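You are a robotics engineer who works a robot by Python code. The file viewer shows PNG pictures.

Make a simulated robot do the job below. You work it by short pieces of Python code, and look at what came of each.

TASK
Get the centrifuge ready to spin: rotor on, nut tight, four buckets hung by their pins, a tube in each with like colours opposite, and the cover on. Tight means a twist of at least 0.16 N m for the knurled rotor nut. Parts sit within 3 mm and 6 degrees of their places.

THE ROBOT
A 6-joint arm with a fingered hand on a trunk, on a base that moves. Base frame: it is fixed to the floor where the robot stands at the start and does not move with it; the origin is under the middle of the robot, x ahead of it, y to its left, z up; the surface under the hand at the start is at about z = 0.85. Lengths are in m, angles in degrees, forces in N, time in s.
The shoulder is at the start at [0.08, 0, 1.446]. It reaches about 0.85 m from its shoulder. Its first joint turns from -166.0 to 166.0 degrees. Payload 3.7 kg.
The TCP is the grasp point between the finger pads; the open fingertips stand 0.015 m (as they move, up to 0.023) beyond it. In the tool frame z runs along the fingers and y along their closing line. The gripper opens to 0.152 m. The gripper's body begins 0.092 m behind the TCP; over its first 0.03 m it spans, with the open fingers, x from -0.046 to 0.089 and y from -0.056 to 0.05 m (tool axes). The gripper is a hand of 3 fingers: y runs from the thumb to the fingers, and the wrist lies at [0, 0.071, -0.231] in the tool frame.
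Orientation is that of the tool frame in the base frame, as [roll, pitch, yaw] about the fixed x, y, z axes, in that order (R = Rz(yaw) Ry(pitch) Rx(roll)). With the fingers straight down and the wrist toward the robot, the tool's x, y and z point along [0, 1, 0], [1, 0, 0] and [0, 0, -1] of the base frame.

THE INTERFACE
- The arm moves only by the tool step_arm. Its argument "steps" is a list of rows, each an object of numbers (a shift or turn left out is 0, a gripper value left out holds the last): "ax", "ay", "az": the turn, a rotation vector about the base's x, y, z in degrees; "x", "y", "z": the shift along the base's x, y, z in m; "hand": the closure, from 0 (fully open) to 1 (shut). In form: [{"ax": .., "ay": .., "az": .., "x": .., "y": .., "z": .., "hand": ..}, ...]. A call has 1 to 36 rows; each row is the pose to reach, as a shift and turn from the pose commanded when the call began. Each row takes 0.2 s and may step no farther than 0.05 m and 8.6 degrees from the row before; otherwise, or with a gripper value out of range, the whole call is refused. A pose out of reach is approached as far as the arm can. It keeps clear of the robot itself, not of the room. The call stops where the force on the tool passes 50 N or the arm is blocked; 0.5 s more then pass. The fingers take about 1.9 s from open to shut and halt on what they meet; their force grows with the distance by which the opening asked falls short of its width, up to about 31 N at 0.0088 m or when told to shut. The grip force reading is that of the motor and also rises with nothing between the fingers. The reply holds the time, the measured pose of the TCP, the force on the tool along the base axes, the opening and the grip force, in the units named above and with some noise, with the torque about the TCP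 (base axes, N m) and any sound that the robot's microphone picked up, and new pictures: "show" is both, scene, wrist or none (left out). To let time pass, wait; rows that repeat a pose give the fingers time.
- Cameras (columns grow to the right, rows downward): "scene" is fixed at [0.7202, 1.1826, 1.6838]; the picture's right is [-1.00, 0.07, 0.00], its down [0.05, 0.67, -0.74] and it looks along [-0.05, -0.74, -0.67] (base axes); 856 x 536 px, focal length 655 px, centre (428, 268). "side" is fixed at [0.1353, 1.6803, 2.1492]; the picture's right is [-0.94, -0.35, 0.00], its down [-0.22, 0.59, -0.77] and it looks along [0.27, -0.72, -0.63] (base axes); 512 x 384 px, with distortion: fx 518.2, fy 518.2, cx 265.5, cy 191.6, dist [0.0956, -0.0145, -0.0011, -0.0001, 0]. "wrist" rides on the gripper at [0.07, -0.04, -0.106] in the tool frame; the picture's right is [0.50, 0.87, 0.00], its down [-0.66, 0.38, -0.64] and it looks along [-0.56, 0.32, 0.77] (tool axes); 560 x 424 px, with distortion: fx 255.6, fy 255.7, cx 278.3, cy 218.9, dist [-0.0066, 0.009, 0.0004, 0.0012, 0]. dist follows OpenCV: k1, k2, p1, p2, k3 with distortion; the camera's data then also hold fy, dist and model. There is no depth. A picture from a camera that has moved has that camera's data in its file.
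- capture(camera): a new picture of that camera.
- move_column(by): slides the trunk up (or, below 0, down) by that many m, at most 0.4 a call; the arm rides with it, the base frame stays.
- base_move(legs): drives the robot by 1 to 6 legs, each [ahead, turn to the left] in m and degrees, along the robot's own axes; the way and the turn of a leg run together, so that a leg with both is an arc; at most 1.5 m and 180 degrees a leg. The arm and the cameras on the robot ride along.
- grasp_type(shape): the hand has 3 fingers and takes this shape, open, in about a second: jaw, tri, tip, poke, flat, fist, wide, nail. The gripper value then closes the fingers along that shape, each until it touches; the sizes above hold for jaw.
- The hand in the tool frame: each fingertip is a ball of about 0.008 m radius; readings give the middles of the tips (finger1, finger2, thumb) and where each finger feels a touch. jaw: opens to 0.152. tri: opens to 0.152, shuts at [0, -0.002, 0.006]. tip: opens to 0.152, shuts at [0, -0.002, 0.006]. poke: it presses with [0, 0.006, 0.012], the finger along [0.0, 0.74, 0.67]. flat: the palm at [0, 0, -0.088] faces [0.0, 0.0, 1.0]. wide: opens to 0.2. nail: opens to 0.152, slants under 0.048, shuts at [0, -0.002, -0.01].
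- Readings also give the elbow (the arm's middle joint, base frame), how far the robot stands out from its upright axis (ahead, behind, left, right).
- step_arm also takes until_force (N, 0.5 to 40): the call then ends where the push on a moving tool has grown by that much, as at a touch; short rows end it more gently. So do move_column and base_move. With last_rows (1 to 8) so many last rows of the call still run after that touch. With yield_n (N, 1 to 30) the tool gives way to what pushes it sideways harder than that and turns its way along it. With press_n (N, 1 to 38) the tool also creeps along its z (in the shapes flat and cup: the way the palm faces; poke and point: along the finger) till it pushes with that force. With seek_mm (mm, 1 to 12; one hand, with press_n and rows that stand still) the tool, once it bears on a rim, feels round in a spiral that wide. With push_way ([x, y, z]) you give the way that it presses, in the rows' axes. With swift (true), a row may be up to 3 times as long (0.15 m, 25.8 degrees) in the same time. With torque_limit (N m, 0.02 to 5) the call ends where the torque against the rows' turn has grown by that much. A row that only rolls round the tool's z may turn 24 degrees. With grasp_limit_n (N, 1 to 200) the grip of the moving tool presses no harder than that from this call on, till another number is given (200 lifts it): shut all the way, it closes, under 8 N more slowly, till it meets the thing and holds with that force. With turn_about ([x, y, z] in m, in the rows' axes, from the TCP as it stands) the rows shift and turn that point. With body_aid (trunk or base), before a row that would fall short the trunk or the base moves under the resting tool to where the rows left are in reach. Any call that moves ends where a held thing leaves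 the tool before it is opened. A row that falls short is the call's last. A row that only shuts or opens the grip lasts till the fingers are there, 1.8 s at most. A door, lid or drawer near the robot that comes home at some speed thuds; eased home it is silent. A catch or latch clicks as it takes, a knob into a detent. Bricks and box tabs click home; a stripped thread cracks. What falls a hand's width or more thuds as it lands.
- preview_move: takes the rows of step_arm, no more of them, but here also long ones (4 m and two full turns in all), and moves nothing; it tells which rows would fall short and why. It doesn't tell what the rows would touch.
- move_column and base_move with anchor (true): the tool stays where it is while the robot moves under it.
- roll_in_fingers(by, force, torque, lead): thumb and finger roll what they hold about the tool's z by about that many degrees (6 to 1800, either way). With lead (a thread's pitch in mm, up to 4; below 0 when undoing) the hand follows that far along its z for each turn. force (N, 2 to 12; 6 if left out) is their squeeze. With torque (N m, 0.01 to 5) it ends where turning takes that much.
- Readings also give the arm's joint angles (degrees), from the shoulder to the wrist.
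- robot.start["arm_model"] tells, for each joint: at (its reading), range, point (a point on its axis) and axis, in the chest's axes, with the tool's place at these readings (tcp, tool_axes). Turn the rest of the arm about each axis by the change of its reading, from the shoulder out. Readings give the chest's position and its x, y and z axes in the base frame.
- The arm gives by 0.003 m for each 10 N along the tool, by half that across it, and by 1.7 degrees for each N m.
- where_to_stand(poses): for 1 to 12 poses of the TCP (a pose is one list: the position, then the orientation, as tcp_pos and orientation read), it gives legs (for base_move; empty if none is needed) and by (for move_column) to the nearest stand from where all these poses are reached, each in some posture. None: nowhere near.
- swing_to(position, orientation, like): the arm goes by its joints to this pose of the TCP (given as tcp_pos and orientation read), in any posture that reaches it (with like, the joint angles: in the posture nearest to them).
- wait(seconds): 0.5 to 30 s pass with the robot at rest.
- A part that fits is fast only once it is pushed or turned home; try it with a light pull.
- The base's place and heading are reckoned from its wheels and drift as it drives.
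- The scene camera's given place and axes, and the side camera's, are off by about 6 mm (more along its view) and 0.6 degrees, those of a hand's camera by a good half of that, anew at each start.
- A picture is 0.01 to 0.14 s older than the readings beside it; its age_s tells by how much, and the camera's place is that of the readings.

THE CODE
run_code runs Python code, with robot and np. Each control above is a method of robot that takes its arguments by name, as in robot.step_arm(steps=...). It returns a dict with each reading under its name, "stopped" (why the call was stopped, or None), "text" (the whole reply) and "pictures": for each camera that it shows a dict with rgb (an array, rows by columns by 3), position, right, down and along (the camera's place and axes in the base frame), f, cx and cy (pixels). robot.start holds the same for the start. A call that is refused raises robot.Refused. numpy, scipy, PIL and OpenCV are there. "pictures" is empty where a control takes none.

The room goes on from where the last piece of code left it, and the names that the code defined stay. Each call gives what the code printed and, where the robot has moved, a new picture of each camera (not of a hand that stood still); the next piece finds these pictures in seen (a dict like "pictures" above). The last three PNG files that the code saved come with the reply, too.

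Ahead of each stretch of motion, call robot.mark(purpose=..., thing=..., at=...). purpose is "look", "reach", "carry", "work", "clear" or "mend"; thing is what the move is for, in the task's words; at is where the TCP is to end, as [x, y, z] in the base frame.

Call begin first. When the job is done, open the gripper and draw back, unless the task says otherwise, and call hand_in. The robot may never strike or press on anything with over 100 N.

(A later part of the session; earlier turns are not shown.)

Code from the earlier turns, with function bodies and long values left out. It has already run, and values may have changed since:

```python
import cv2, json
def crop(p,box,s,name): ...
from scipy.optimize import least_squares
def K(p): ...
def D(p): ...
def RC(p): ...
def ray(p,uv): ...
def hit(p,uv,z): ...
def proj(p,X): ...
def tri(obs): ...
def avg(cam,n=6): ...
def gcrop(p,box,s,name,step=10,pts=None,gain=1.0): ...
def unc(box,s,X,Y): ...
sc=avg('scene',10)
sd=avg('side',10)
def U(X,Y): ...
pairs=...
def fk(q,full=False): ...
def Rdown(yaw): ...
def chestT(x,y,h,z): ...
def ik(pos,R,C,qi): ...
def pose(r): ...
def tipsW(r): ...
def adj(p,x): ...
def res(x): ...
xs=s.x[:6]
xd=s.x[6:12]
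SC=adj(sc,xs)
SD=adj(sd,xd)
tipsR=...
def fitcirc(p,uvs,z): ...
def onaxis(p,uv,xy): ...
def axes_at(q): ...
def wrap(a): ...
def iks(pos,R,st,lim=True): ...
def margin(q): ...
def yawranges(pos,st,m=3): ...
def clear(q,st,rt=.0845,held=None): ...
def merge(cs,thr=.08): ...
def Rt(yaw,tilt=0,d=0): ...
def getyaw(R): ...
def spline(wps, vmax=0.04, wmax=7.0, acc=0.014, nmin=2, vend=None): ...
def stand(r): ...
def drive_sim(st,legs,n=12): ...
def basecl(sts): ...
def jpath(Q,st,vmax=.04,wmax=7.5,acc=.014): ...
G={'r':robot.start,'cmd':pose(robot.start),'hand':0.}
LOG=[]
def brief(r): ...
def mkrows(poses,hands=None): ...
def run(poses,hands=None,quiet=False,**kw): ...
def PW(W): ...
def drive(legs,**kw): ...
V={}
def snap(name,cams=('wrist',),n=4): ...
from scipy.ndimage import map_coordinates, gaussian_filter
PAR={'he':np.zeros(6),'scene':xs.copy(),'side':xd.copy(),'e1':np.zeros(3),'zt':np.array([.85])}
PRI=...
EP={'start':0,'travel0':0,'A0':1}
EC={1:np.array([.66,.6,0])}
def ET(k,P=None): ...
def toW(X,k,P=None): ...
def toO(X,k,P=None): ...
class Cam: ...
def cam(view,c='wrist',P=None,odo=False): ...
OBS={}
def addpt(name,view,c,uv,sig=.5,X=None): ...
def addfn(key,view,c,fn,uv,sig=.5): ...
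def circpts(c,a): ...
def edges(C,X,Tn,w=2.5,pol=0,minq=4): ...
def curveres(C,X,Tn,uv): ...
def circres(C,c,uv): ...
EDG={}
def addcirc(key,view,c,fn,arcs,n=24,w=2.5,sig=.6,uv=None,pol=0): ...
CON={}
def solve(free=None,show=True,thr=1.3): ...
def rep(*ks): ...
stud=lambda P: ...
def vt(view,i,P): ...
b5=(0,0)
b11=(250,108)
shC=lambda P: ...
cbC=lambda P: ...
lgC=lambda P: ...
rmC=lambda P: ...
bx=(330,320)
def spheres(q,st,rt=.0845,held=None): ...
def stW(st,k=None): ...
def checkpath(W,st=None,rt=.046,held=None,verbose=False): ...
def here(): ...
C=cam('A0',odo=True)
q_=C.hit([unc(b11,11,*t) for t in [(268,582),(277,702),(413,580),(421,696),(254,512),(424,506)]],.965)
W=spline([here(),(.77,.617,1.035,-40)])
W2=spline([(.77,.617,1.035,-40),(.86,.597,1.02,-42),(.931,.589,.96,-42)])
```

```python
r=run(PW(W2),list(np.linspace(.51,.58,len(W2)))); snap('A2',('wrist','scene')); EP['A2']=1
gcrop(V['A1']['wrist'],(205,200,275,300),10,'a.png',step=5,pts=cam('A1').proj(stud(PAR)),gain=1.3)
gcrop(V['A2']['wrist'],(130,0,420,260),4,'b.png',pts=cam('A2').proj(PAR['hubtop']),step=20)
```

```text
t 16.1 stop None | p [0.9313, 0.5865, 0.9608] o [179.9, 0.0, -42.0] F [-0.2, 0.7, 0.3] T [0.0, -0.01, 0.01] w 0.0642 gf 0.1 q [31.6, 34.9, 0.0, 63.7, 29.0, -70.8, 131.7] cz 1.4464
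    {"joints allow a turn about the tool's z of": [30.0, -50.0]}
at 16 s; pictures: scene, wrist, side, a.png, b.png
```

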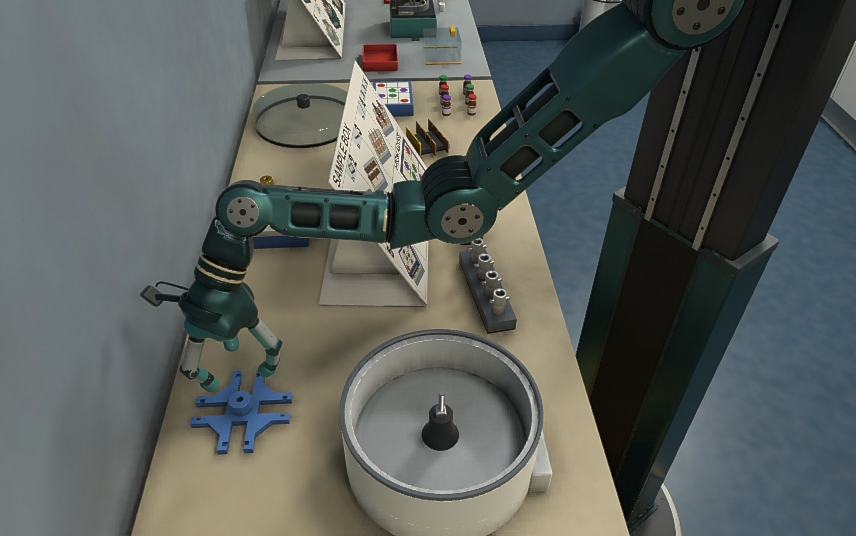

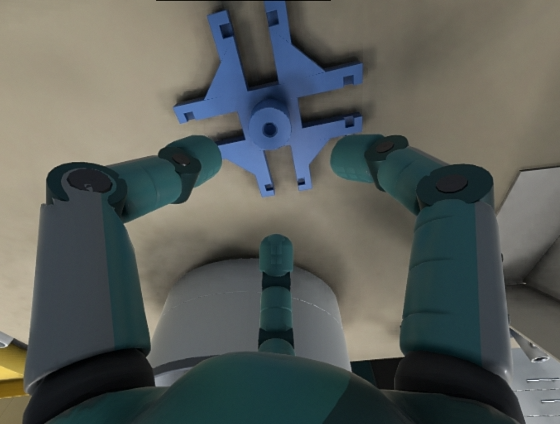

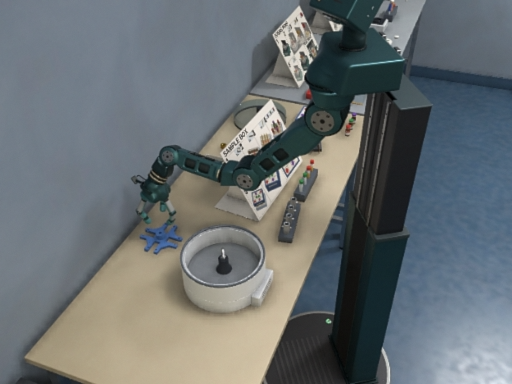

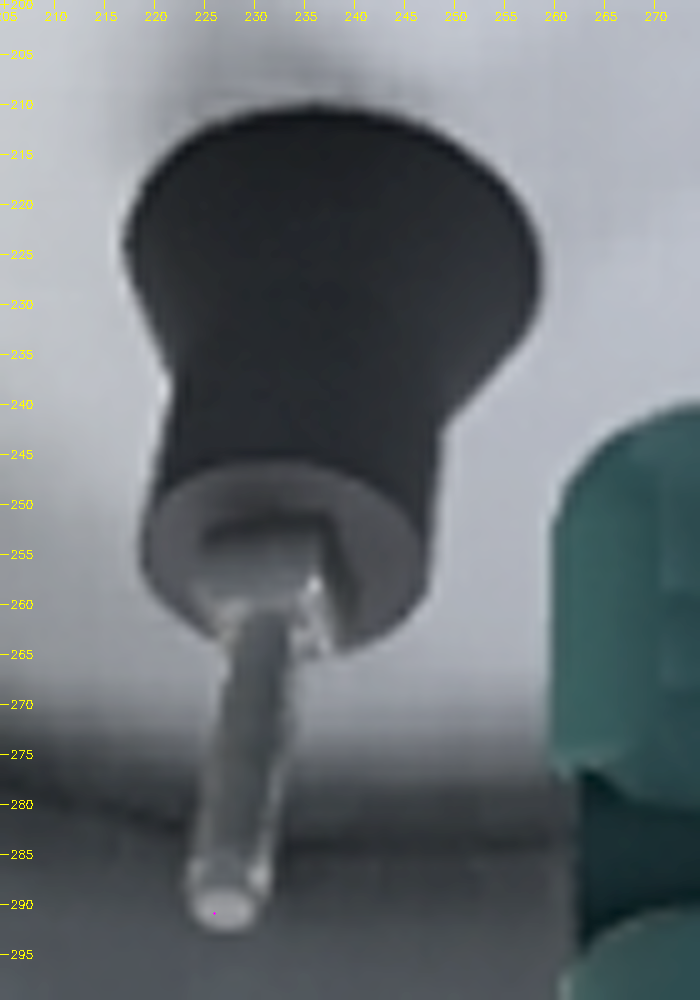

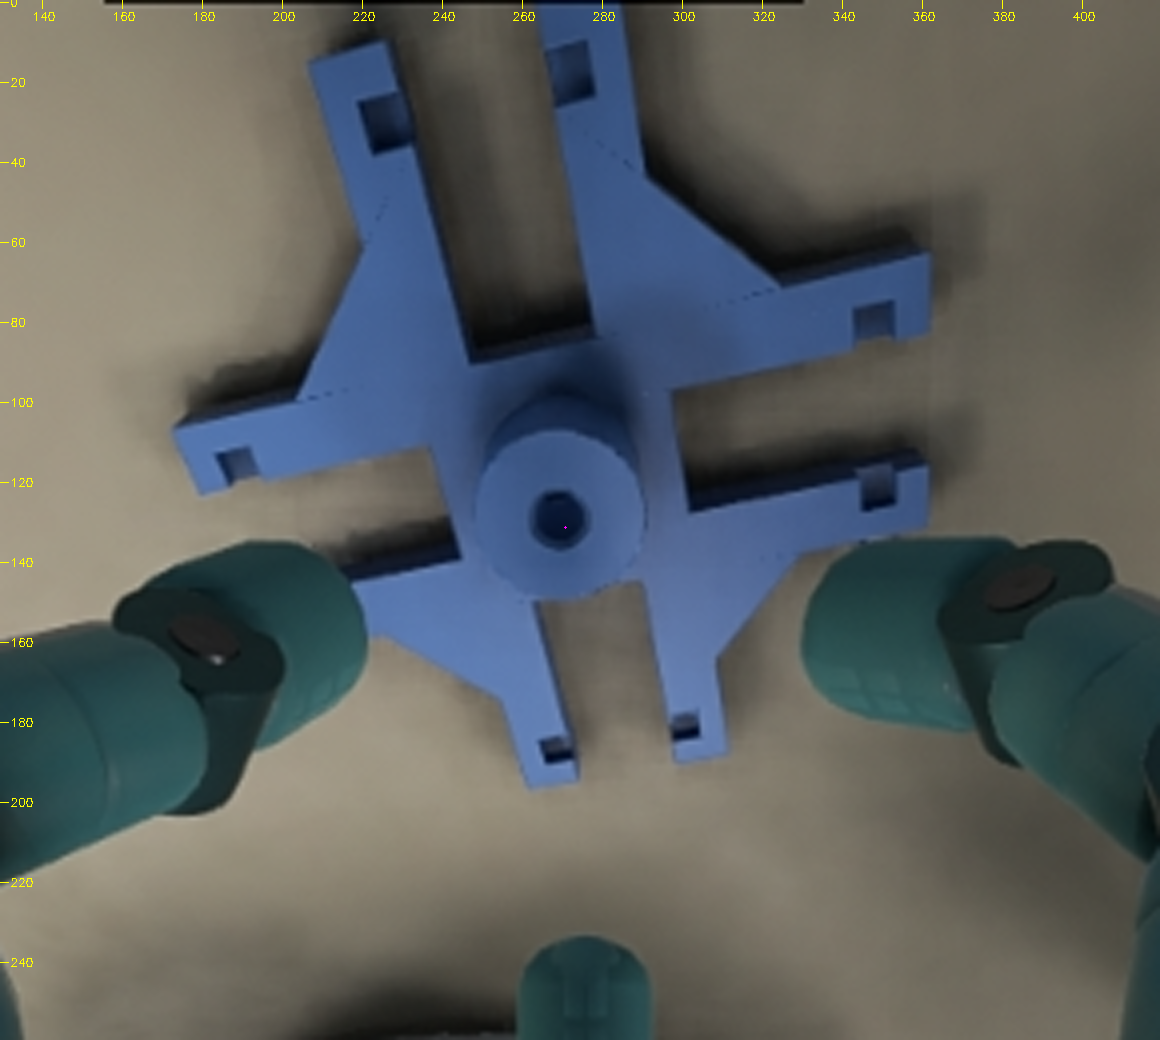

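```python
for r_ in LOG: print(r_['robot x, y, heading'],r_['chest position'],r_['chest axes'][0])
print(np.array([robot.capture(camera='wrist')['pictures']['wrist']['position'] for i in range(5)]))
def nview(v,s=1):
    PAR['n_'+v]=np.zeros(6); PRI['n_'+v]=(np.zeros(6),np.array([.0003]*3+[.0012]*3)*s)
for v in('A0','A1','A2'): nview(v)
addfn('stud','A1','wrist',stud,unc((205,200),10,225,909),.3)
addcirc('cb','A1','wrist',cbC,[(-110,75)],30); addcirc('sh','A1','wrist',shC,[(-150,120)],30,w=2)
# rotor model: rd = L, gap, outer, root, s0, s1, sd, plate z, hub height, hub r
PAR['rd']=np.array([.072,.012,.025,.025,.059,.067,.019,.008,.022,.016]); PAR['ro0']=np.array([.945,.573,np.radians(-1)])
def rloc(P,k,name,sg):
    L,g,w,r0,s0,s1,sd_=P['rd'][:7]
    a,b={'to':(L,w),'ti':(L,g),'root':(r0,g),'s0':(s0,sd_),'s1':(s1,sd_),'s0i':(s0,g),'s1i':(s1,g)}[name]
    c,s_=np.cos(k*np.pi/2),np.sin(k*np.pi/2); return np.array([a*c-sg*b*s_,a*s_+sg*b*c])
def rw(P,pose_,xy,z):
    c,s_=np.cos(pose_[2]),np.sin(pose_[2]); return np.array([pose_[0]+c*xy[0]-s_*xy[1],pose_[1]+s_*xy[0]+c*xy[1],z])
ALL=[(k,n_,sg) for k in range(4) for n_ in('to','ti','root','s0','s1') for sg in(1,-1)]
def rot0(P,ids): return np.array([rw(P,P['ro0'],rloc(P,*i),P['zt'][0]+P['rd'][7]) for i in ids])
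def match(view,c,uvs,fn):
    u=cam(view,c).proj(fn(PAR,ALL)); return [ALL[np.argmin(np.linalg.norm(u-q,axis=1))] for q in uvs]
uvw=np.array([unc((130,0),4,*t) for t in[(308,63),(387,40),(358,103),(372,155),(587,40),(595,95),(470,364),(597,337),(671,389),(689,513),(930,254),(931,333),(854,308),(894,300),(928,465),(927,527),(861,512),(897,505),(727,754),(676,763),(579,779),(528,788),(173,430),(201,495),(217,453),(249,447),(431,446),(461,558),(700,711),(700,736),(539,740),(544,764)]])
idw=match('A2','wrist',uvw,rot0); print(len(set(idw)),len(idw))
addfn('rot','A2','wrist',lambda P:rot0(P,idw),uvw,.5)
uvs=np.array([unc((180,355),9,*t) for t in tipsR+[(466,603),(609,596),(720,412),(706,528),(405,541)]]); ids=match('start','scene',uvs,rot0)
addfn('rot','start','scene',lambda P:rot0(P,ids),uvs,.5)
hub0=lambda P:np.r_[P['ro0'][:2],P['zt'][0]+P['rd'][7]+P['rd'][8]]
CON['hub']=lambda P:(hub0(P)-P['hubtop'])/.0001
addpt('hubtop','A2','wrist',unc((130,0),4,560,520),.3)
PRI['rd']=(PAR['rd'].copy(),np.array([.01]*7+[.001,.01,.01]))
solve(); addcirc('hub','A2','wrist',lambda P:np.r_[hub0(P),P['rd'][9]],[(-100,100)],20,w=2)
solve(); rep('he','e1','sp','spz','spr','ro0','rd','hubtop','zt','n_A0','n_A1','n_A2')
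print('spindle odo',toO(stud(PAR),1),'rotor odo',toO(PAR['hubtop'],1),'yaw odo',np.degrees(PAR['ro0'][2]-PAR['e1'][2]))
gcrop(V['A2']['wrist'],(130,0,420,260),4,'b.png',pts=np.vstack([cam('A2').proj(rot0(PAR,ALL)),EDG[('hub','A2','wrist')]]),step=20)
```

```text
[-0.0006, -0.0014, -0.1] [0.0003, -0.0004, 1.4461] [1.0, 0.0, 0.0]
[0.3316, 0.4699, 33.9] [0.332, 0.47, 1.4467] [0.8285, 0.5599, -0.0011]
[0.3316, 0.4699, 33.9] [0.3289, 0.4677, 1.4464] [0.8285, 0.5599, 0.0001]
[0.3316, 0.4699, 33.8] [0.329, 0.4678, 1.4464] [0.8286, 0.5599, 0.0]
[[1.0088 0.5711 1.0662]
 [1.0088 0.5711 1.0662]
 [1.0088 0.5711 1.0662]
 [1.0088 0.5711 1.0662]
 [1.0088 0.5711 1.0662]]
29 32
cost 230.0 n 468
  high ('ledge', 'A0', 'wrist') 2.79 
  high ('rot', 'A2', 'wrist') 6.43 
code16:78: RuntimeWarning: invalid value encountered in sqrt
  PAR.update(un(s.x)); sd_=np.sqrt(np.diag(np.linalg.pinv(s.jac.T@s.jac))); G['sd']={k:sd_[idx[i]:idx[i+1]] for i,k in enumerate(keys)}
cost 232.3 n 485
  high ('ledge', 'A0', 'wrist') 2.78 
  high ('rot', 'A2', 'wrist') 6.45 
he [ 0.0024  0.0023  0.0025 -0.0006 -0.005  -0.0009] +- [0.0015 0.0013 0.0012 0.0026 0.0023 0.0026]
e1 [ 0.0055 -0.013  -0.0117] +- [0.0019 0.0031 0.0038]
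sp [0.6544 0.6696] +- [0.002  0.0028]
spz [0.9978 0.9543 0.9062] +- [0.0015 0.0016 0.0016]
spr [0.0156 0.0256] +- [0.0001 0.0001]
ro0 [ 0.9427  0.5731 -0.014 ] +- [0.0021 0.0032 0.004 ]
rd [0.0715 0.0119 0.0248 0.024  0.0583 0.0653 0.0189 0.0083 0.0212 0.0156] +- [0.0002 0.0001 0.0002 0.0002 0.0002 0.0003 0.0001 0.0009 0.0006 0.0001]
hubtop [0.9426 0.5731 0.8807] +- [0.0021 0.0032 0.0015]
zt [0.8512] +- [0.0014]
n_A0 [-0.0002 -0.0001 -0.      0.0006 -0.0006 -0.0001] +- [0.0003 0.0003 0.0003 0.0012 0.0012 0.0012]
n_A1 [ 0.0001  0.0001 -0.     -0.0001  0.0005 -0.0002] +- [0.0003 0.0003 0.0003 0.0011 0.0011 0.0012]
n_A2 [ 0.0001 -0.0001  0.0001 -0.0002 -0.0002  0.0003] +- [0.0003 0.0003 0.0003 0.0012 0.0011 0.0012]
spindle odo [0.6479 0.6824 0.9978] rotor odo [0.9373 0.5893 0.8807] yaw odo -0.13398715966724747
at 16 s; pictures: b.png
```

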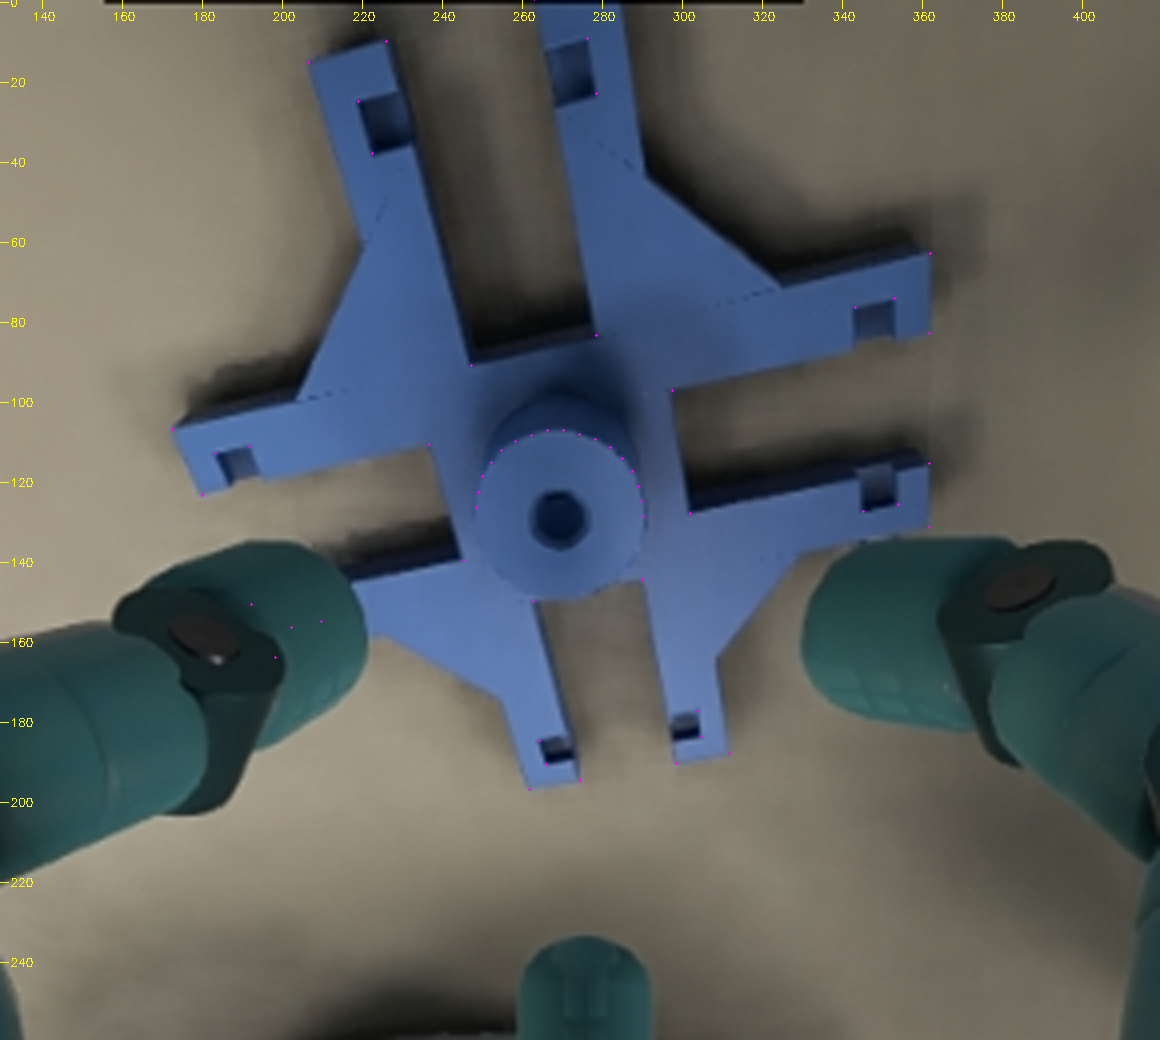

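```python
for v in V:
    p,R=pose(V[v]['r']); w=V[v]['wrist']; print(v,R.T@(w['position']-p),R.T@w['along'],R.T@w['right'])
idw=match('A2','wrist',uvw,rot0); print(len(set(idw)),len(idw))
ids=match('start','scene',uvs,rot0)
OBS.pop(('ledge','A0','wrist'))
PRI['n_A0']=(np.zeros(6),np.array([.001,.001,.0004,.0012,.0012,.0012]))
solve(); rep('he','e1','sp','spz','spr','ro0','rd','hubtop','zt','n_A0','n_A1','n_A2')
print('spindle odo',toO(stud(PAR),1),'rotor odo',toO(PAR['hubtop'],1),'yaw odo',np.degrees(PAR['ro0'][2]-PAR['e1'][2]))
```

```text
start [ 0.0698 -0.042  -0.1058] [-0.5584  0.3225  0.7642] [0.5019 0.8649 0.0017]
travel0 [ 0.0719 -0.0405 -0.1062] [-0.5586  0.3256  0.7629] [ 0.5012  0.8654 -0.0022]
A0 [ 0.072  -0.0409 -0.1055] [-0.5589  0.3223  0.764 ] [ 0.4993  0.8665 -0.0002]
A1 [ 0.0708 -0.0393 -0.1065] [-0.5578  0.3217  0.7651] [ 0.4992  0.8666 -0.0004]
A2 [ 0.0679 -0.0402 -0.1055] [-0.559   0.321   0.7646] [0.4992 0.8664 0.0011]
32 32
cost 30.9 n 477
he [ 0.0028  0.0016  0.0017  0.0007 -0.006   0.0006] +- [0.0016 0.0013 0.0012 0.0026 0.0027 0.0028]
e1 [ 0.0061 -0.0119 -0.0138] +- [0.0021 0.0031 0.004 ]
sp [0.6548 0.6699] +- [0.0021 0.0028]
spz [0.9974 0.9538 0.9055] +- [0.0015 0.0015 0.0016]
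spr [0.0157 0.0257] +- [0.0001 0.0001]
ro0 [ 0.9436  0.573  -0.015 ] +- [0.0023 0.0032 0.004 ]
rd [0.0717 0.0119 0.0248 0.0241 0.0584 0.0653 0.0189 0.0082 0.0209 0.0156] +- [0.0003 0.0001 0.0002 0.0002 0.0003 0.0003 0.0001 0.0009 0.0006 0.0002]
hubtop [0.9435 0.573  0.8801] +- [0.0023 0.0032 0.0015]
zt [0.851] +- [0.0014]
n_A0 [-0.001  -0.0004  0.0001  0.0004 -0.     -0.    ] +- [0.0007 0.0006 0.0004 0.0012 0.0011 0.0012]
n_A1 [ 0.      0.     -0.0001 -0.0002  0.     -0.0002] +- [0.0003 0.0003 0.0003 0.0011 0.0011 0.0012]
n_A2 [ 0.     -0.0001  0.0001 -0.0001 -0.0003  0.0003] +- [0.0003 0.0003 0.0003 0.0012 0.0012 0.0012]
spindle odo [0.6475 0.6817 0.9974] rotor odo [0.9376 0.5888 0.8801] yaw odo -0.06858694041341791
at 16 s; pictures: none, as the robot has not moved
```

```python
print(LOG[-1]['text'])
for i in range(3):
    r=robot.wait(seconds=.5); c=robot.capture(camera='wrist'); w=c['pictures']['wrist']; p,R=pose(r)
    print(r['tcp_pos'],r['orientation'],r['joint angles'],r['chest position'],w['position'],R.T@(w['position']-p),w['along'],r['fingertips'])
    print('   fk',(chestT(*stand(r))@fk(np.array(r['joint angles'])))[:3,3])
a=robot.capture(camera='wrist')['pictures']['wrist']['rgb'].astype(float);b=robot.capture(camera='wrist')['pictures']['wrist']['rgb'].astype(float);print(np.std(a-b))
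```

```text
time_s: 16.1
tcp_pos: [0.9313, 0.5865, 0.9608]
orientation: [179.9, 0.0, -42.0]
contact_force: [-0.2, 0.7, 0.3]
torque: [0.0, -0.01, 0.01]
gripper_width: 0.0642
grip_force: 0.1
shape: jaw
fingertips: [[0.0346, 0.021, 0.0059], [-0.0347, 0.0198, 0.0057], [0.0001, -0.0401, 0.0051]]
joint angles: [31.6, 34.9, 0.0, 63.7, 29.0, -70.8, 131.7]
elbow: [0.6181, 0.5225, 1.1856]
joints allow a turn about the tool's z of: [30.0, -50.0]
trunk travel left (down, up): [-0.807, 0.033]
robot x, y, heading: [0.3316, 0.4699, 33.8]
stands out: [0.643, 0.268, 0.304, 0.322]
chest position: [0.329, 0.4678, 1.4464]
chest axes: [[0.8286, 0.5599, 0.0], [-0.5599, 0.8286, 0.0001], [0.0001, -0.0001, 1.0]]
[0.9312, 0.5866, 0.9609] [180.0, 0.0, -42.0] [31.5, 34.8, 0.0, 63.9, 29.0, -70.8, 131.7] [0.3291, 0.4678, 1.4464] [1.0086 0.5713 1.0664] [ 0.0678 -0.0404 -0.1055] [-0.6299  0.1346 -0.765 ] [[0.0346, 0.021, 0.0059], [-0.0347, 0.0198, 0.0057], [0.0001, -0.0401, 0.0051]]
   fk [0.9301 0.5841 0.9606]
[0.9311, 0.5866, 0.9608] [180.0, 0.0, -42.0] [31.5, 34.8, 0.0, 64.0, 29.0, -70.8, 131.7] [0.3291, 0.4678, 1.4464] [1.0085 0.5713 1.0663] [ 0.0678 -0.0404 -0.1055] [-0.6301  0.1345 -0.7648] [[0.0346, 0.021, 0.0059], [-0.0347, 0.0198, 0.0057], [0.0001, -0.0401, 0.0051]]
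   fk [0.9305 0.5841 0.9611]
[0.9311, 0.5866, 0.9608] [180.0, 0.0, -42.0] [31.5, 34.8, 0.0, 63.9, 29.0, -70.8, 131.7] [0.3291, 0.4678, 1.4464] [1.0085 0.5713 1.0663] [ 0.0678 -0.0404 -0.1055] [-0.6301  0.1345 -0.7648] [[0.0346, 0.021, 0.0059], [-0.0347, 0.0198, 0.0057], [0.0001, -0.0401, 0.0051]]
   fk [0.9301 0.5841 0.9606]
2.2061136486241173
at 18 s; pictures: scene, wrist, side
```

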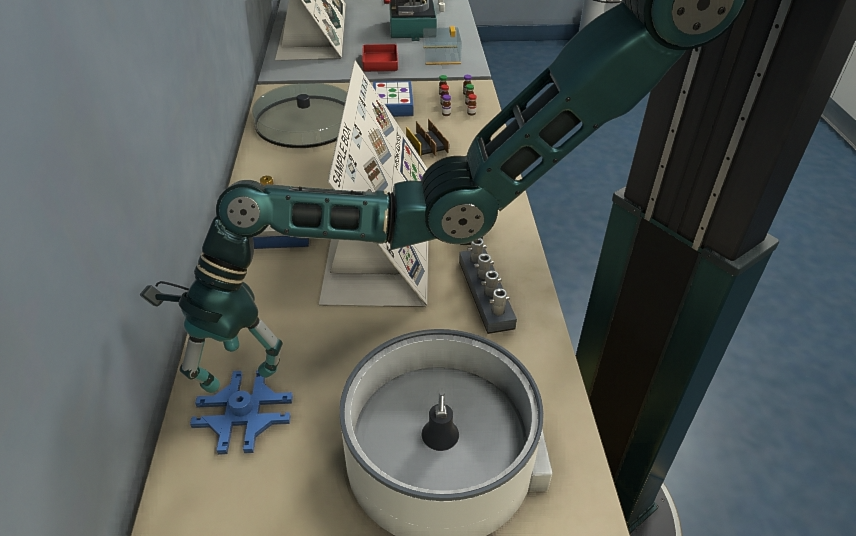

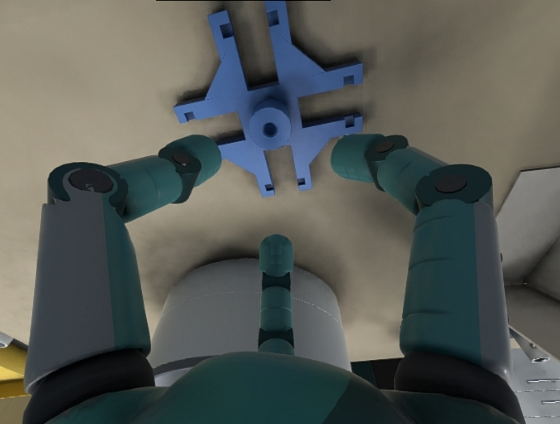

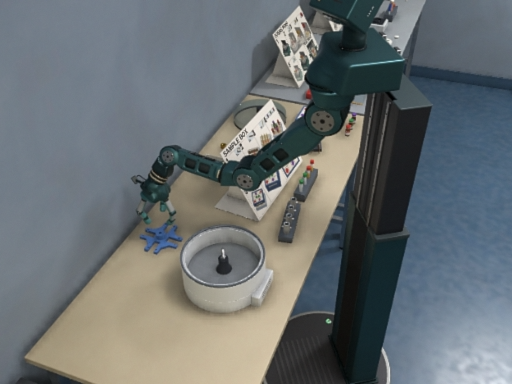

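```python
CN=np.array([.07015,-.0405,-.106]); al=np.array([-.5585,.3224,.7643]); al/=np.linalg.norm(al); rg=np.array([.5,.8660254,0]); rg-=al*(rg@al); rg/=np.linalg.norm(rg)
RN=np.array([rg,np.cross(al,rg),al])
def tcam(P=None,view='A2'):
    P=P or PAR; x=P['he']; return Cam(V[view]['wrist'],cv2.Rodrigues(x[3:6].copy())[0]@RN,CN+RN.T@x[:3])
def toolpose(view,P=None,odo=True):
    # tool pose implied by the fitted camera of that view
    C=cam(view,'wrist',P,odo); T=tcam(P); R=C.R.T@T.R; return C.o-R@T.o,R
def ring(r,z=.006): return np.array([[r*np.cos(np.radians(a)),r*np.sin(np.radians(a)),z] for a in(30,150,270)])
def fing(P):
    T=tcam(P); o=[]
    for r_,mid,f2 in((.0843,276.0,276.4),(.0461,275.8,276.2),(.0402,275.7,276.0)):
        u=T.proj(ring(r_)); o+=[((u[0,0]+u[2,0])/2-mid)/.6,(u[1,0]-f2)/.6]
    return np.array(o)
CON['fing']=fing
for v in('A0','A1','A2','travel0','start'): PAR.setdefault('n_'+v,np.zeros(6)); PRI['n_'+v]=(np.zeros(6),np.array([.0008,.0008,.0005,.0015,.0015,.0015]))
solve(); rep('he','e1','sp','spz','spr','ro0','rd','hubtop','zt','n_A0','n_A1','n_A2')
print('spindle odo',toO(stud(PAR),1),'rotor odo',toO(PAR['hubtop'],1),'yaw odo',np.degrees(PAR['ro0'][2]-PAR['e1'][2]))
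print(toolpose('A2')[0],getyaw(toolpose('A2')[1]))
def sph(T,c,r=.008):
    v=c-T.o; v/=np.linalg.norm(v); a=np.cross(v,[0,0,1.]);a/=np.linalg.norm(a);b=np.cross(v,a); t=np.linspace(0,6.28,40)
    return T.proj(c+r*(np.outer(np.cos(t),a)+np.outer(np.sin(t),b)))
gcrop(V['A2']['wrist'],(150,110,410,290),4,'b.png',pts=np.vstack([sph(tcam(),c) for c in ring(.0402)]),step=20,gain=1.3)
```

```text
cost 32.4 n 495
he [ 0.0004  0.0027  0.0015  0.0011 -0.0058  0.0007] +- [0.0004 0.0012 0.0014 0.0027 0.0023 0.0023]
e1 [ 0.0061 -0.0139 -0.0138] +- [0.0021 0.0029 0.0041]
sp [0.6549 0.6703] +- [0.0021 0.0028]
spz [0.9987 0.9552 0.9071] +- [0.0015 0.0016 0.0017]
spr [0.0157 0.0257] +- [0.0001 0.0001]
ro0 [ 0.9435  0.573  -0.015 ] +- [0.0023 0.0032 0.004 ]
rd [0.0717 0.0119 0.0248 0.0241 0.0584 0.0653 0.0189 0.0086 0.0209 0.0156] +- [0.0003 0.0001 0.0002 0.0002 0.0003 0.0003 0.0001 0.001  0.0006 0.0002]
hubtop [0.9435 0.573  0.881 ] +- [0.0023 0.0032 0.0016]
zt [0.8515] +- [0.0015]
n_A0 [-0.0004 -0.0004  0.0001  0.0005 -0.0002 -0.    ] +- [0.0006 0.0006 0.0005 0.0014 0.0014 0.0014]
n_A1 [-0.      0.0002 -0.0001 -0.0001 -0.0001 -0.0002] +- [0.0006 0.0007 0.0005 0.0014 0.0014 0.0015]
n_A2 [ 0.0003 -0.0006  0.0001 -0.0002 -0.0004  0.0004] +- [0.0007 0.0009 0.0005 0.0014 0.0014 0.0015]
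spindle odo [0.6476 0.6841 0.9987] rotor odo [0.9375 0.5908 0.881 ] yaw odo -0.06461316741366752
[0.9298 0.5873 0.9603] -42.01936093133813
at 18 s; pictures: b.png
```

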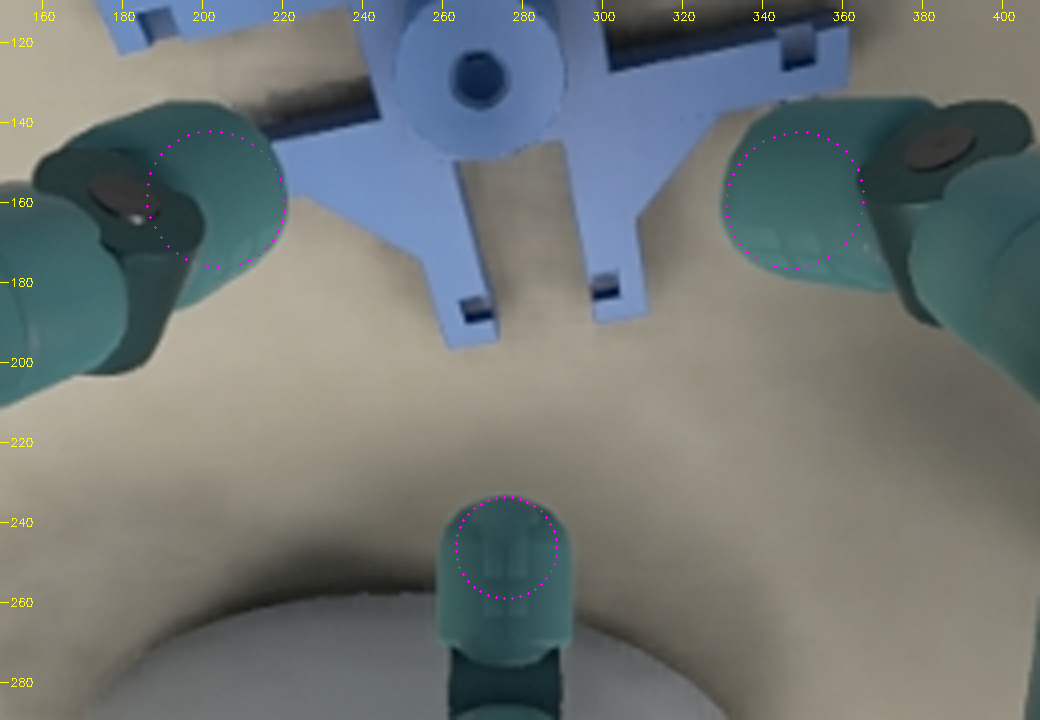

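```python
def sync(view):
    G['cmd']=toolpose(view)
sync('A2')
W=spline([here(),(.9368,.5905,.915,-42),(.9375,.5908,.878,-42)],vmax=.025,vend=.004); checkpath(W,rt=.04)
r=run(PW(W)); snap('A3',('wrist','scene')); EP['A3']=1
def nview(v):
    PAR['n_'+v]=np.zeros(6); PRI['n_'+v]=(np.zeros(6),np.array([.0008,.0008,.0005,.0015,.0015,.0015]))
nview('A3')
gcrop(V['A3']['wrist'],(130,0,430,300),3.5,'b.png',pts=np.vstack([cam('A3').proj(rot0(PAR,ALL)),cam('A3').proj(hub0(PAR))]),step=20)
```

```text
8 rows; qmin [ 31.  35.   0.  32.  29. -69. 117.] qmax [ 31.  42.   0.  62.  37. -49. 131.] maxstep 6.0
{'wall': (0.015, 'cam'), 'table': (0.014, 'tip')}
t 19.4 stop None | p [0.939, 0.5913, 0.8789] o [179.9, 0.0, -42.0] F [0.5, 0.0, 0.3] T [-0.02, 0.02, -0.02] w 0.0636 gf 0.1 q [31.1, 42.1, 0.0, 31.6, 36.8, -49.4, 116.5] cz 1.4464
    {"joints allow a turn about the tool's z of": [30.0, -10.0]}
at 19 s; pictures: scene, wrist, side, b.png
```

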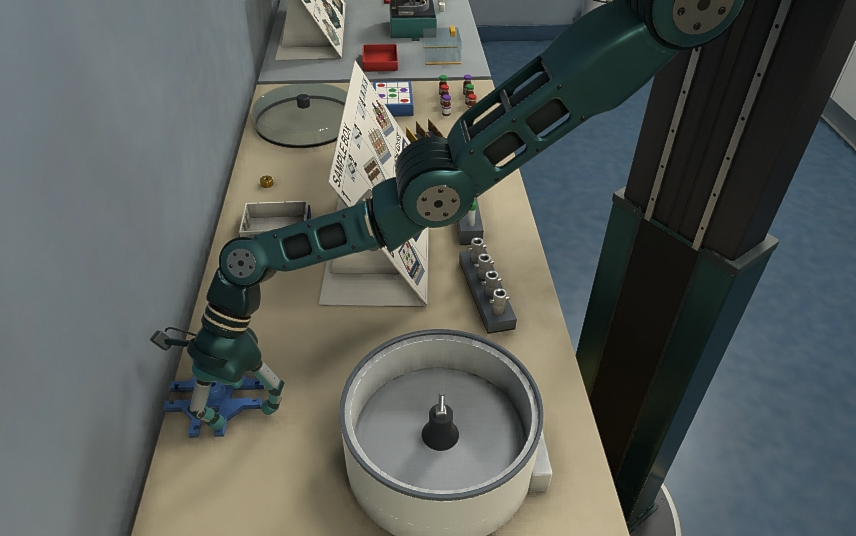

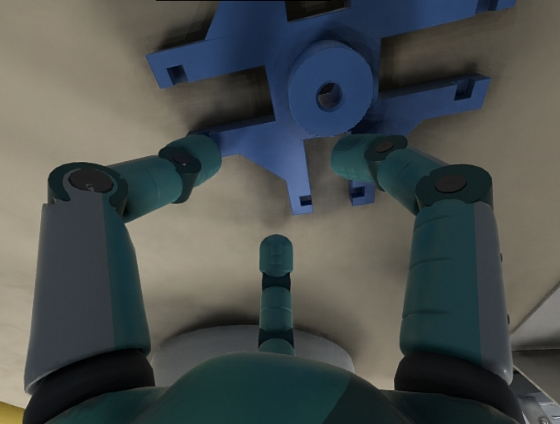

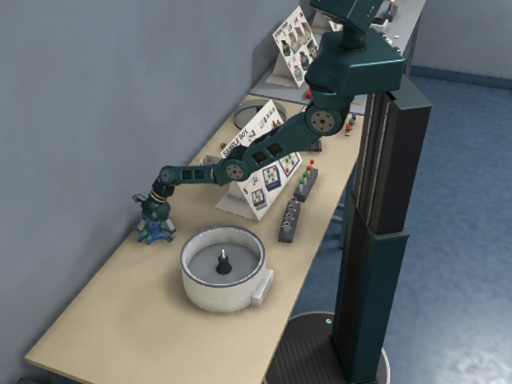

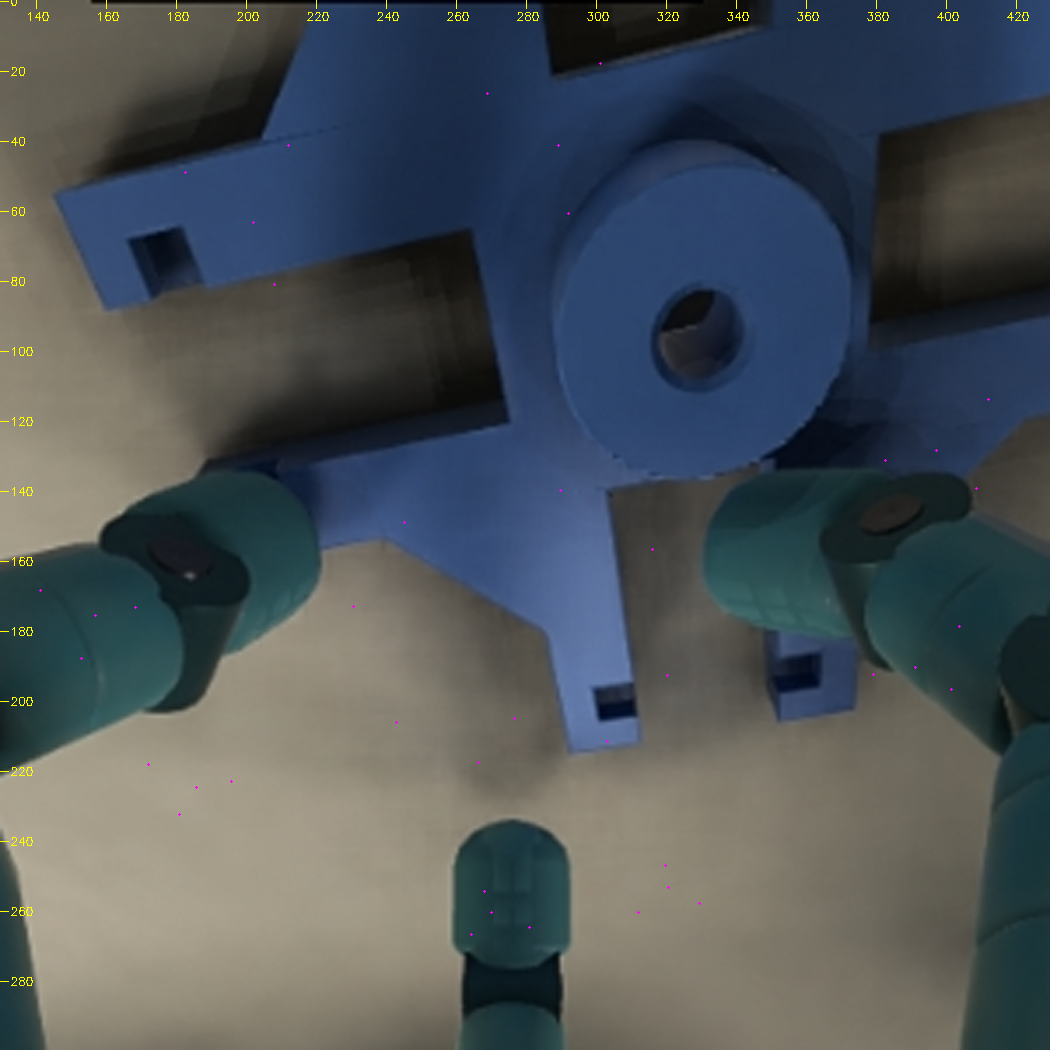

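```python
print(LOG[-1]['text'])
PAR['ro1']=np.array([.99,.55,0.])
C=cam('A3'); h=C.hit([unc((130,0),3.5,698,337)],.881)[0]; PAR['ro1'][:2]=h[:2]; print(h)
def rotP(key): return lambda P,ids: np.array([rw(P,P[key],rloc(P,*i),P['zt'][0]+P['rd'][7]) for i in ids])
rot1=rotP('ro1')
uv3=np.array([unc((130,0),3.5,*t) for t in[(55,193),(106,310),(128,237),(181,226),(472,229),(510,423),(552,78),(879,134),(871,350),(610,492),(569,753),(640,743),(780,721),(856,710),(593,688),(596,721),(820,653),(820,687)]])
id3=match('A3','wrist',uv3,rot1); print(id3)
addfn('rot','A3','wrist',lambda P:rot1(P,id3),uv3,.6)
hub1=lambda P:np.r_[P['ro1'][:2],P['zt'][0]+P['rd'][7]+P['rd'][8]]
addfn('hub','A3','wrist',hub1,unc((130,0),3.5,698,337),.4)
solve(['ro1'],show=False); id3=match('A3','wrist',uv3,rot1); solve(['ro1','n_A3']); print(PAR['ro1'],np.degrees(PAR['ro1'][2]),'odo',toO(hub1(PAR),1)); print(toolpose('A3')[0])
gcrop(V['A3']['scene'],(130,310,310,460),6,'a.png',pts=cam('A3','scene').proj(rot1(PAR,ALL)),gain=1.3)
gcrop(V['A3']['wrist'],(0,0,560,424),2,'b.png',pts=cam('A3').proj(rot1(PAR,ALL)),step=40,gain=1.3)
gcrop(seen['side'],(110,170,210,270),8,'c.png')
```

```text
time_s: 19.4
tcp_pos: [0.939, 0.5913, 0.8789]
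orientation: [179.9, 0.0, -42.0]
contact_force: [0.5, 0.0, 0.3]
torque: [-0.02, 0.02, -0.02]
gripper_width: 0.0636
grip_force: 0.1
shape: jaw
fingertips: [[0.0346, 0.021, 0.0059], [-0.0347, 0.0198, 0.0057], [0.0001, -0.0401, 0.0051]]
joint angles: [31.1, 42.1, 0.0, 31.6, 36.8, -49.4, 116.5]
elbow: [0.6526, 0.5259, 1.2184]
joints allow a turn about the tool's z of: [30.0, -10.0]
trunk travel left (down, up): [-0.807, 0.033]
robot x, y, heading: [0.3316, 0.4699, 33.8]
stands out: [0.652, 0.268, 0.304, 0.323]
chest position: [0.3291, 0.4678, 1.4464]
chest axes: [[0.8286, 0.5599, -0.0001], [-0.5599, 0.8286, 0.0001], [0.0001, 0.0, 1.0]]
[0.9901 0.5418 0.881 ]
[(1, 'to', -1), (1, 'ti', -1), (1, 's1', -1), (1, 's0', -1), (1, 'root', -1), (1, 'root', 1), (0, 'root', 1), (3, 'root', 1), (3, 'root', -1), (2, 'root', -1), (2, 'to', -1), (2, 'ti', -1), (2, 'ti', 1), (2, 'to', 1), (2, 's0', -1), (2, 's1', -1), (2, 's0', 1), (2, 's1', 1)]
cost 46.5 n 539
  high ('hub', 'A3', 'wrist') 2.86 [4.  0.7]
[ 0.9905  0.5414 -0.0269] -1.5389098794144793 odo [0.9849 0.5599 0.881 ]
[0.9394 0.5908 0.8783]
at 19 s; pictures: a.png, b.png, c.png
```

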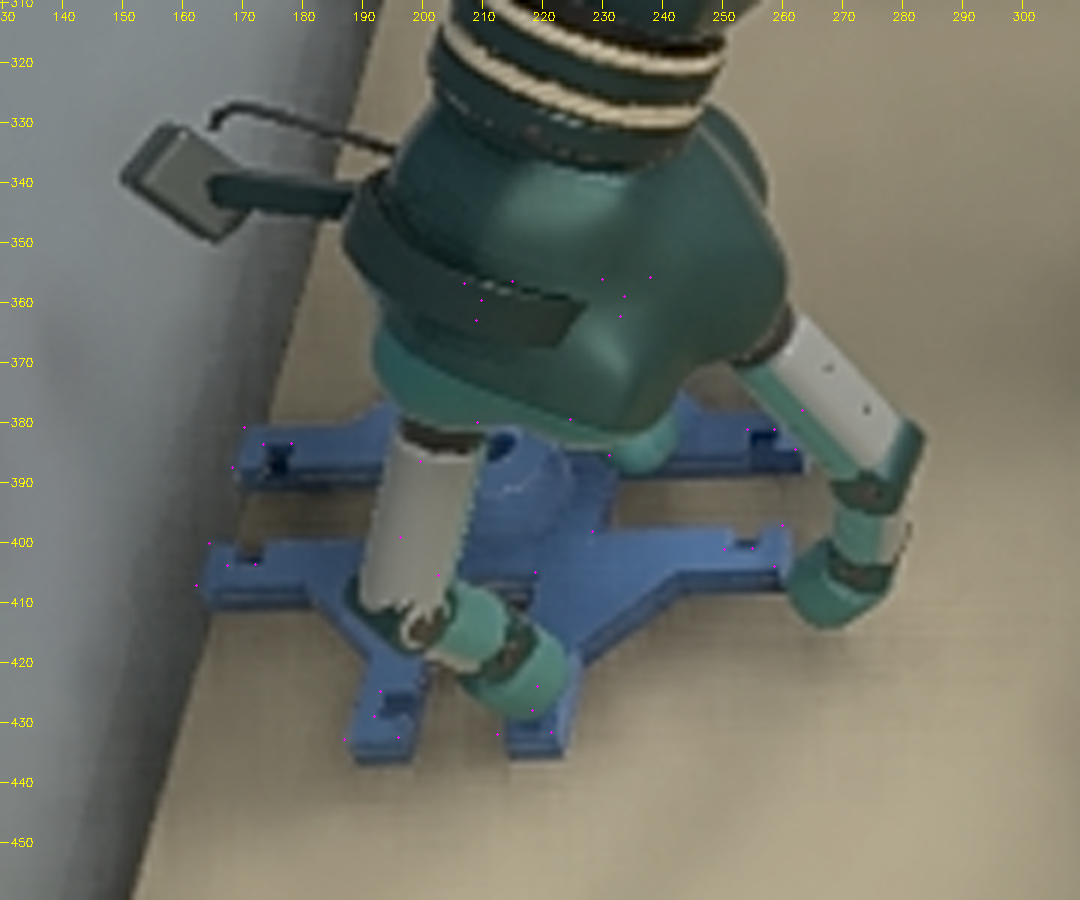

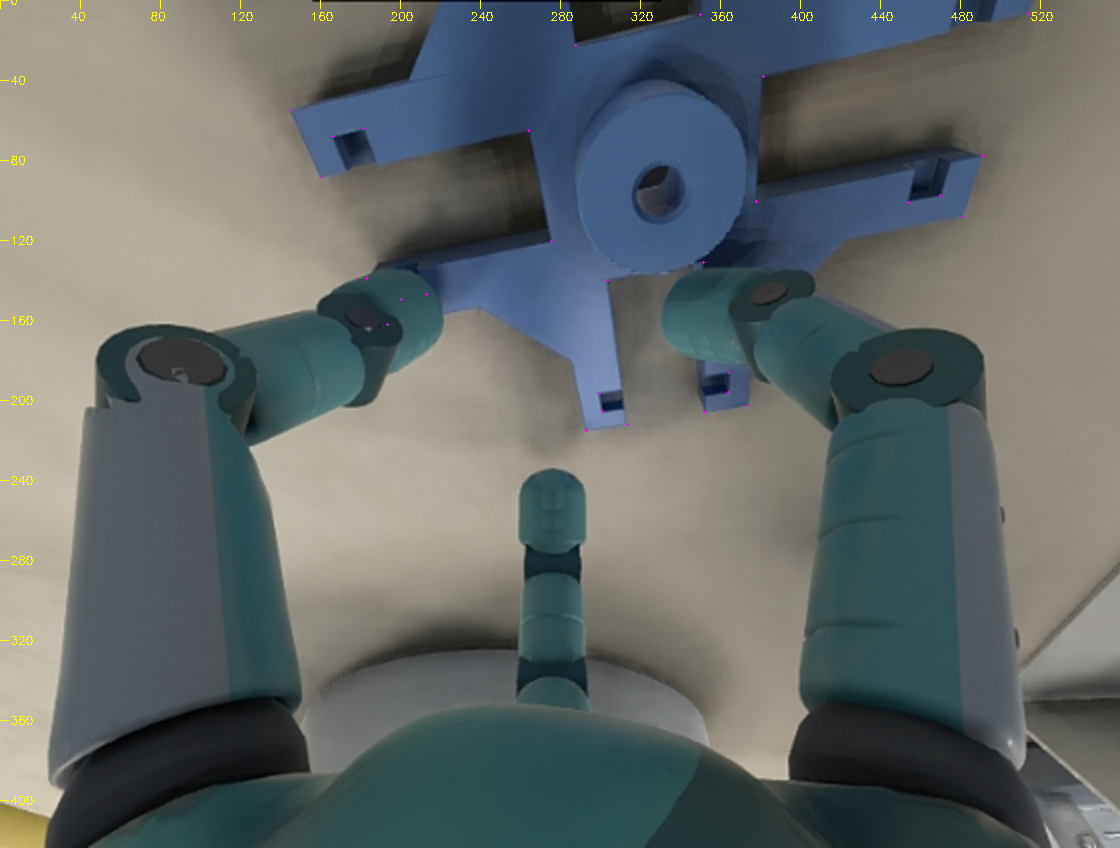

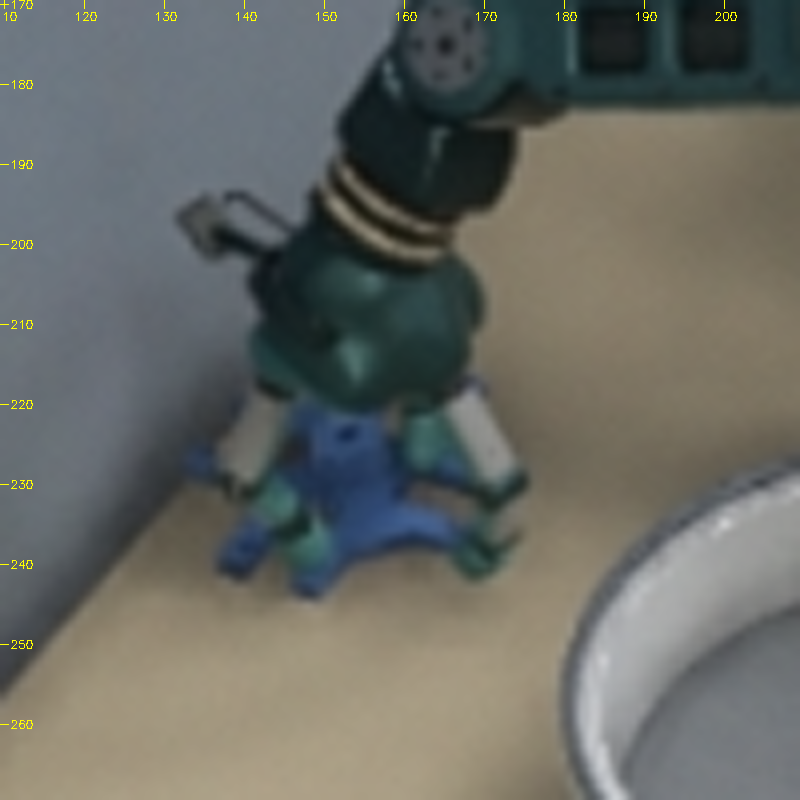

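```python
gcrop(sd,(0,300,130,384),8,'a.png',gain=1.6)
gcrop(sd,(200,0,400,130),5,'b.png',gain=1.3)
gcrop(sc,(220,0,350,110),8,'c.png',gain=1.3)
C=cam('start','side'); print(C.hit([(25.5,357),(105,381)],.851))
```

```text
[[1.0626 1.1125 0.851 ]
 [0.8136 1.1023 0.851 ]]
at 19 s; pictures: a.png, b.png, c.png
```

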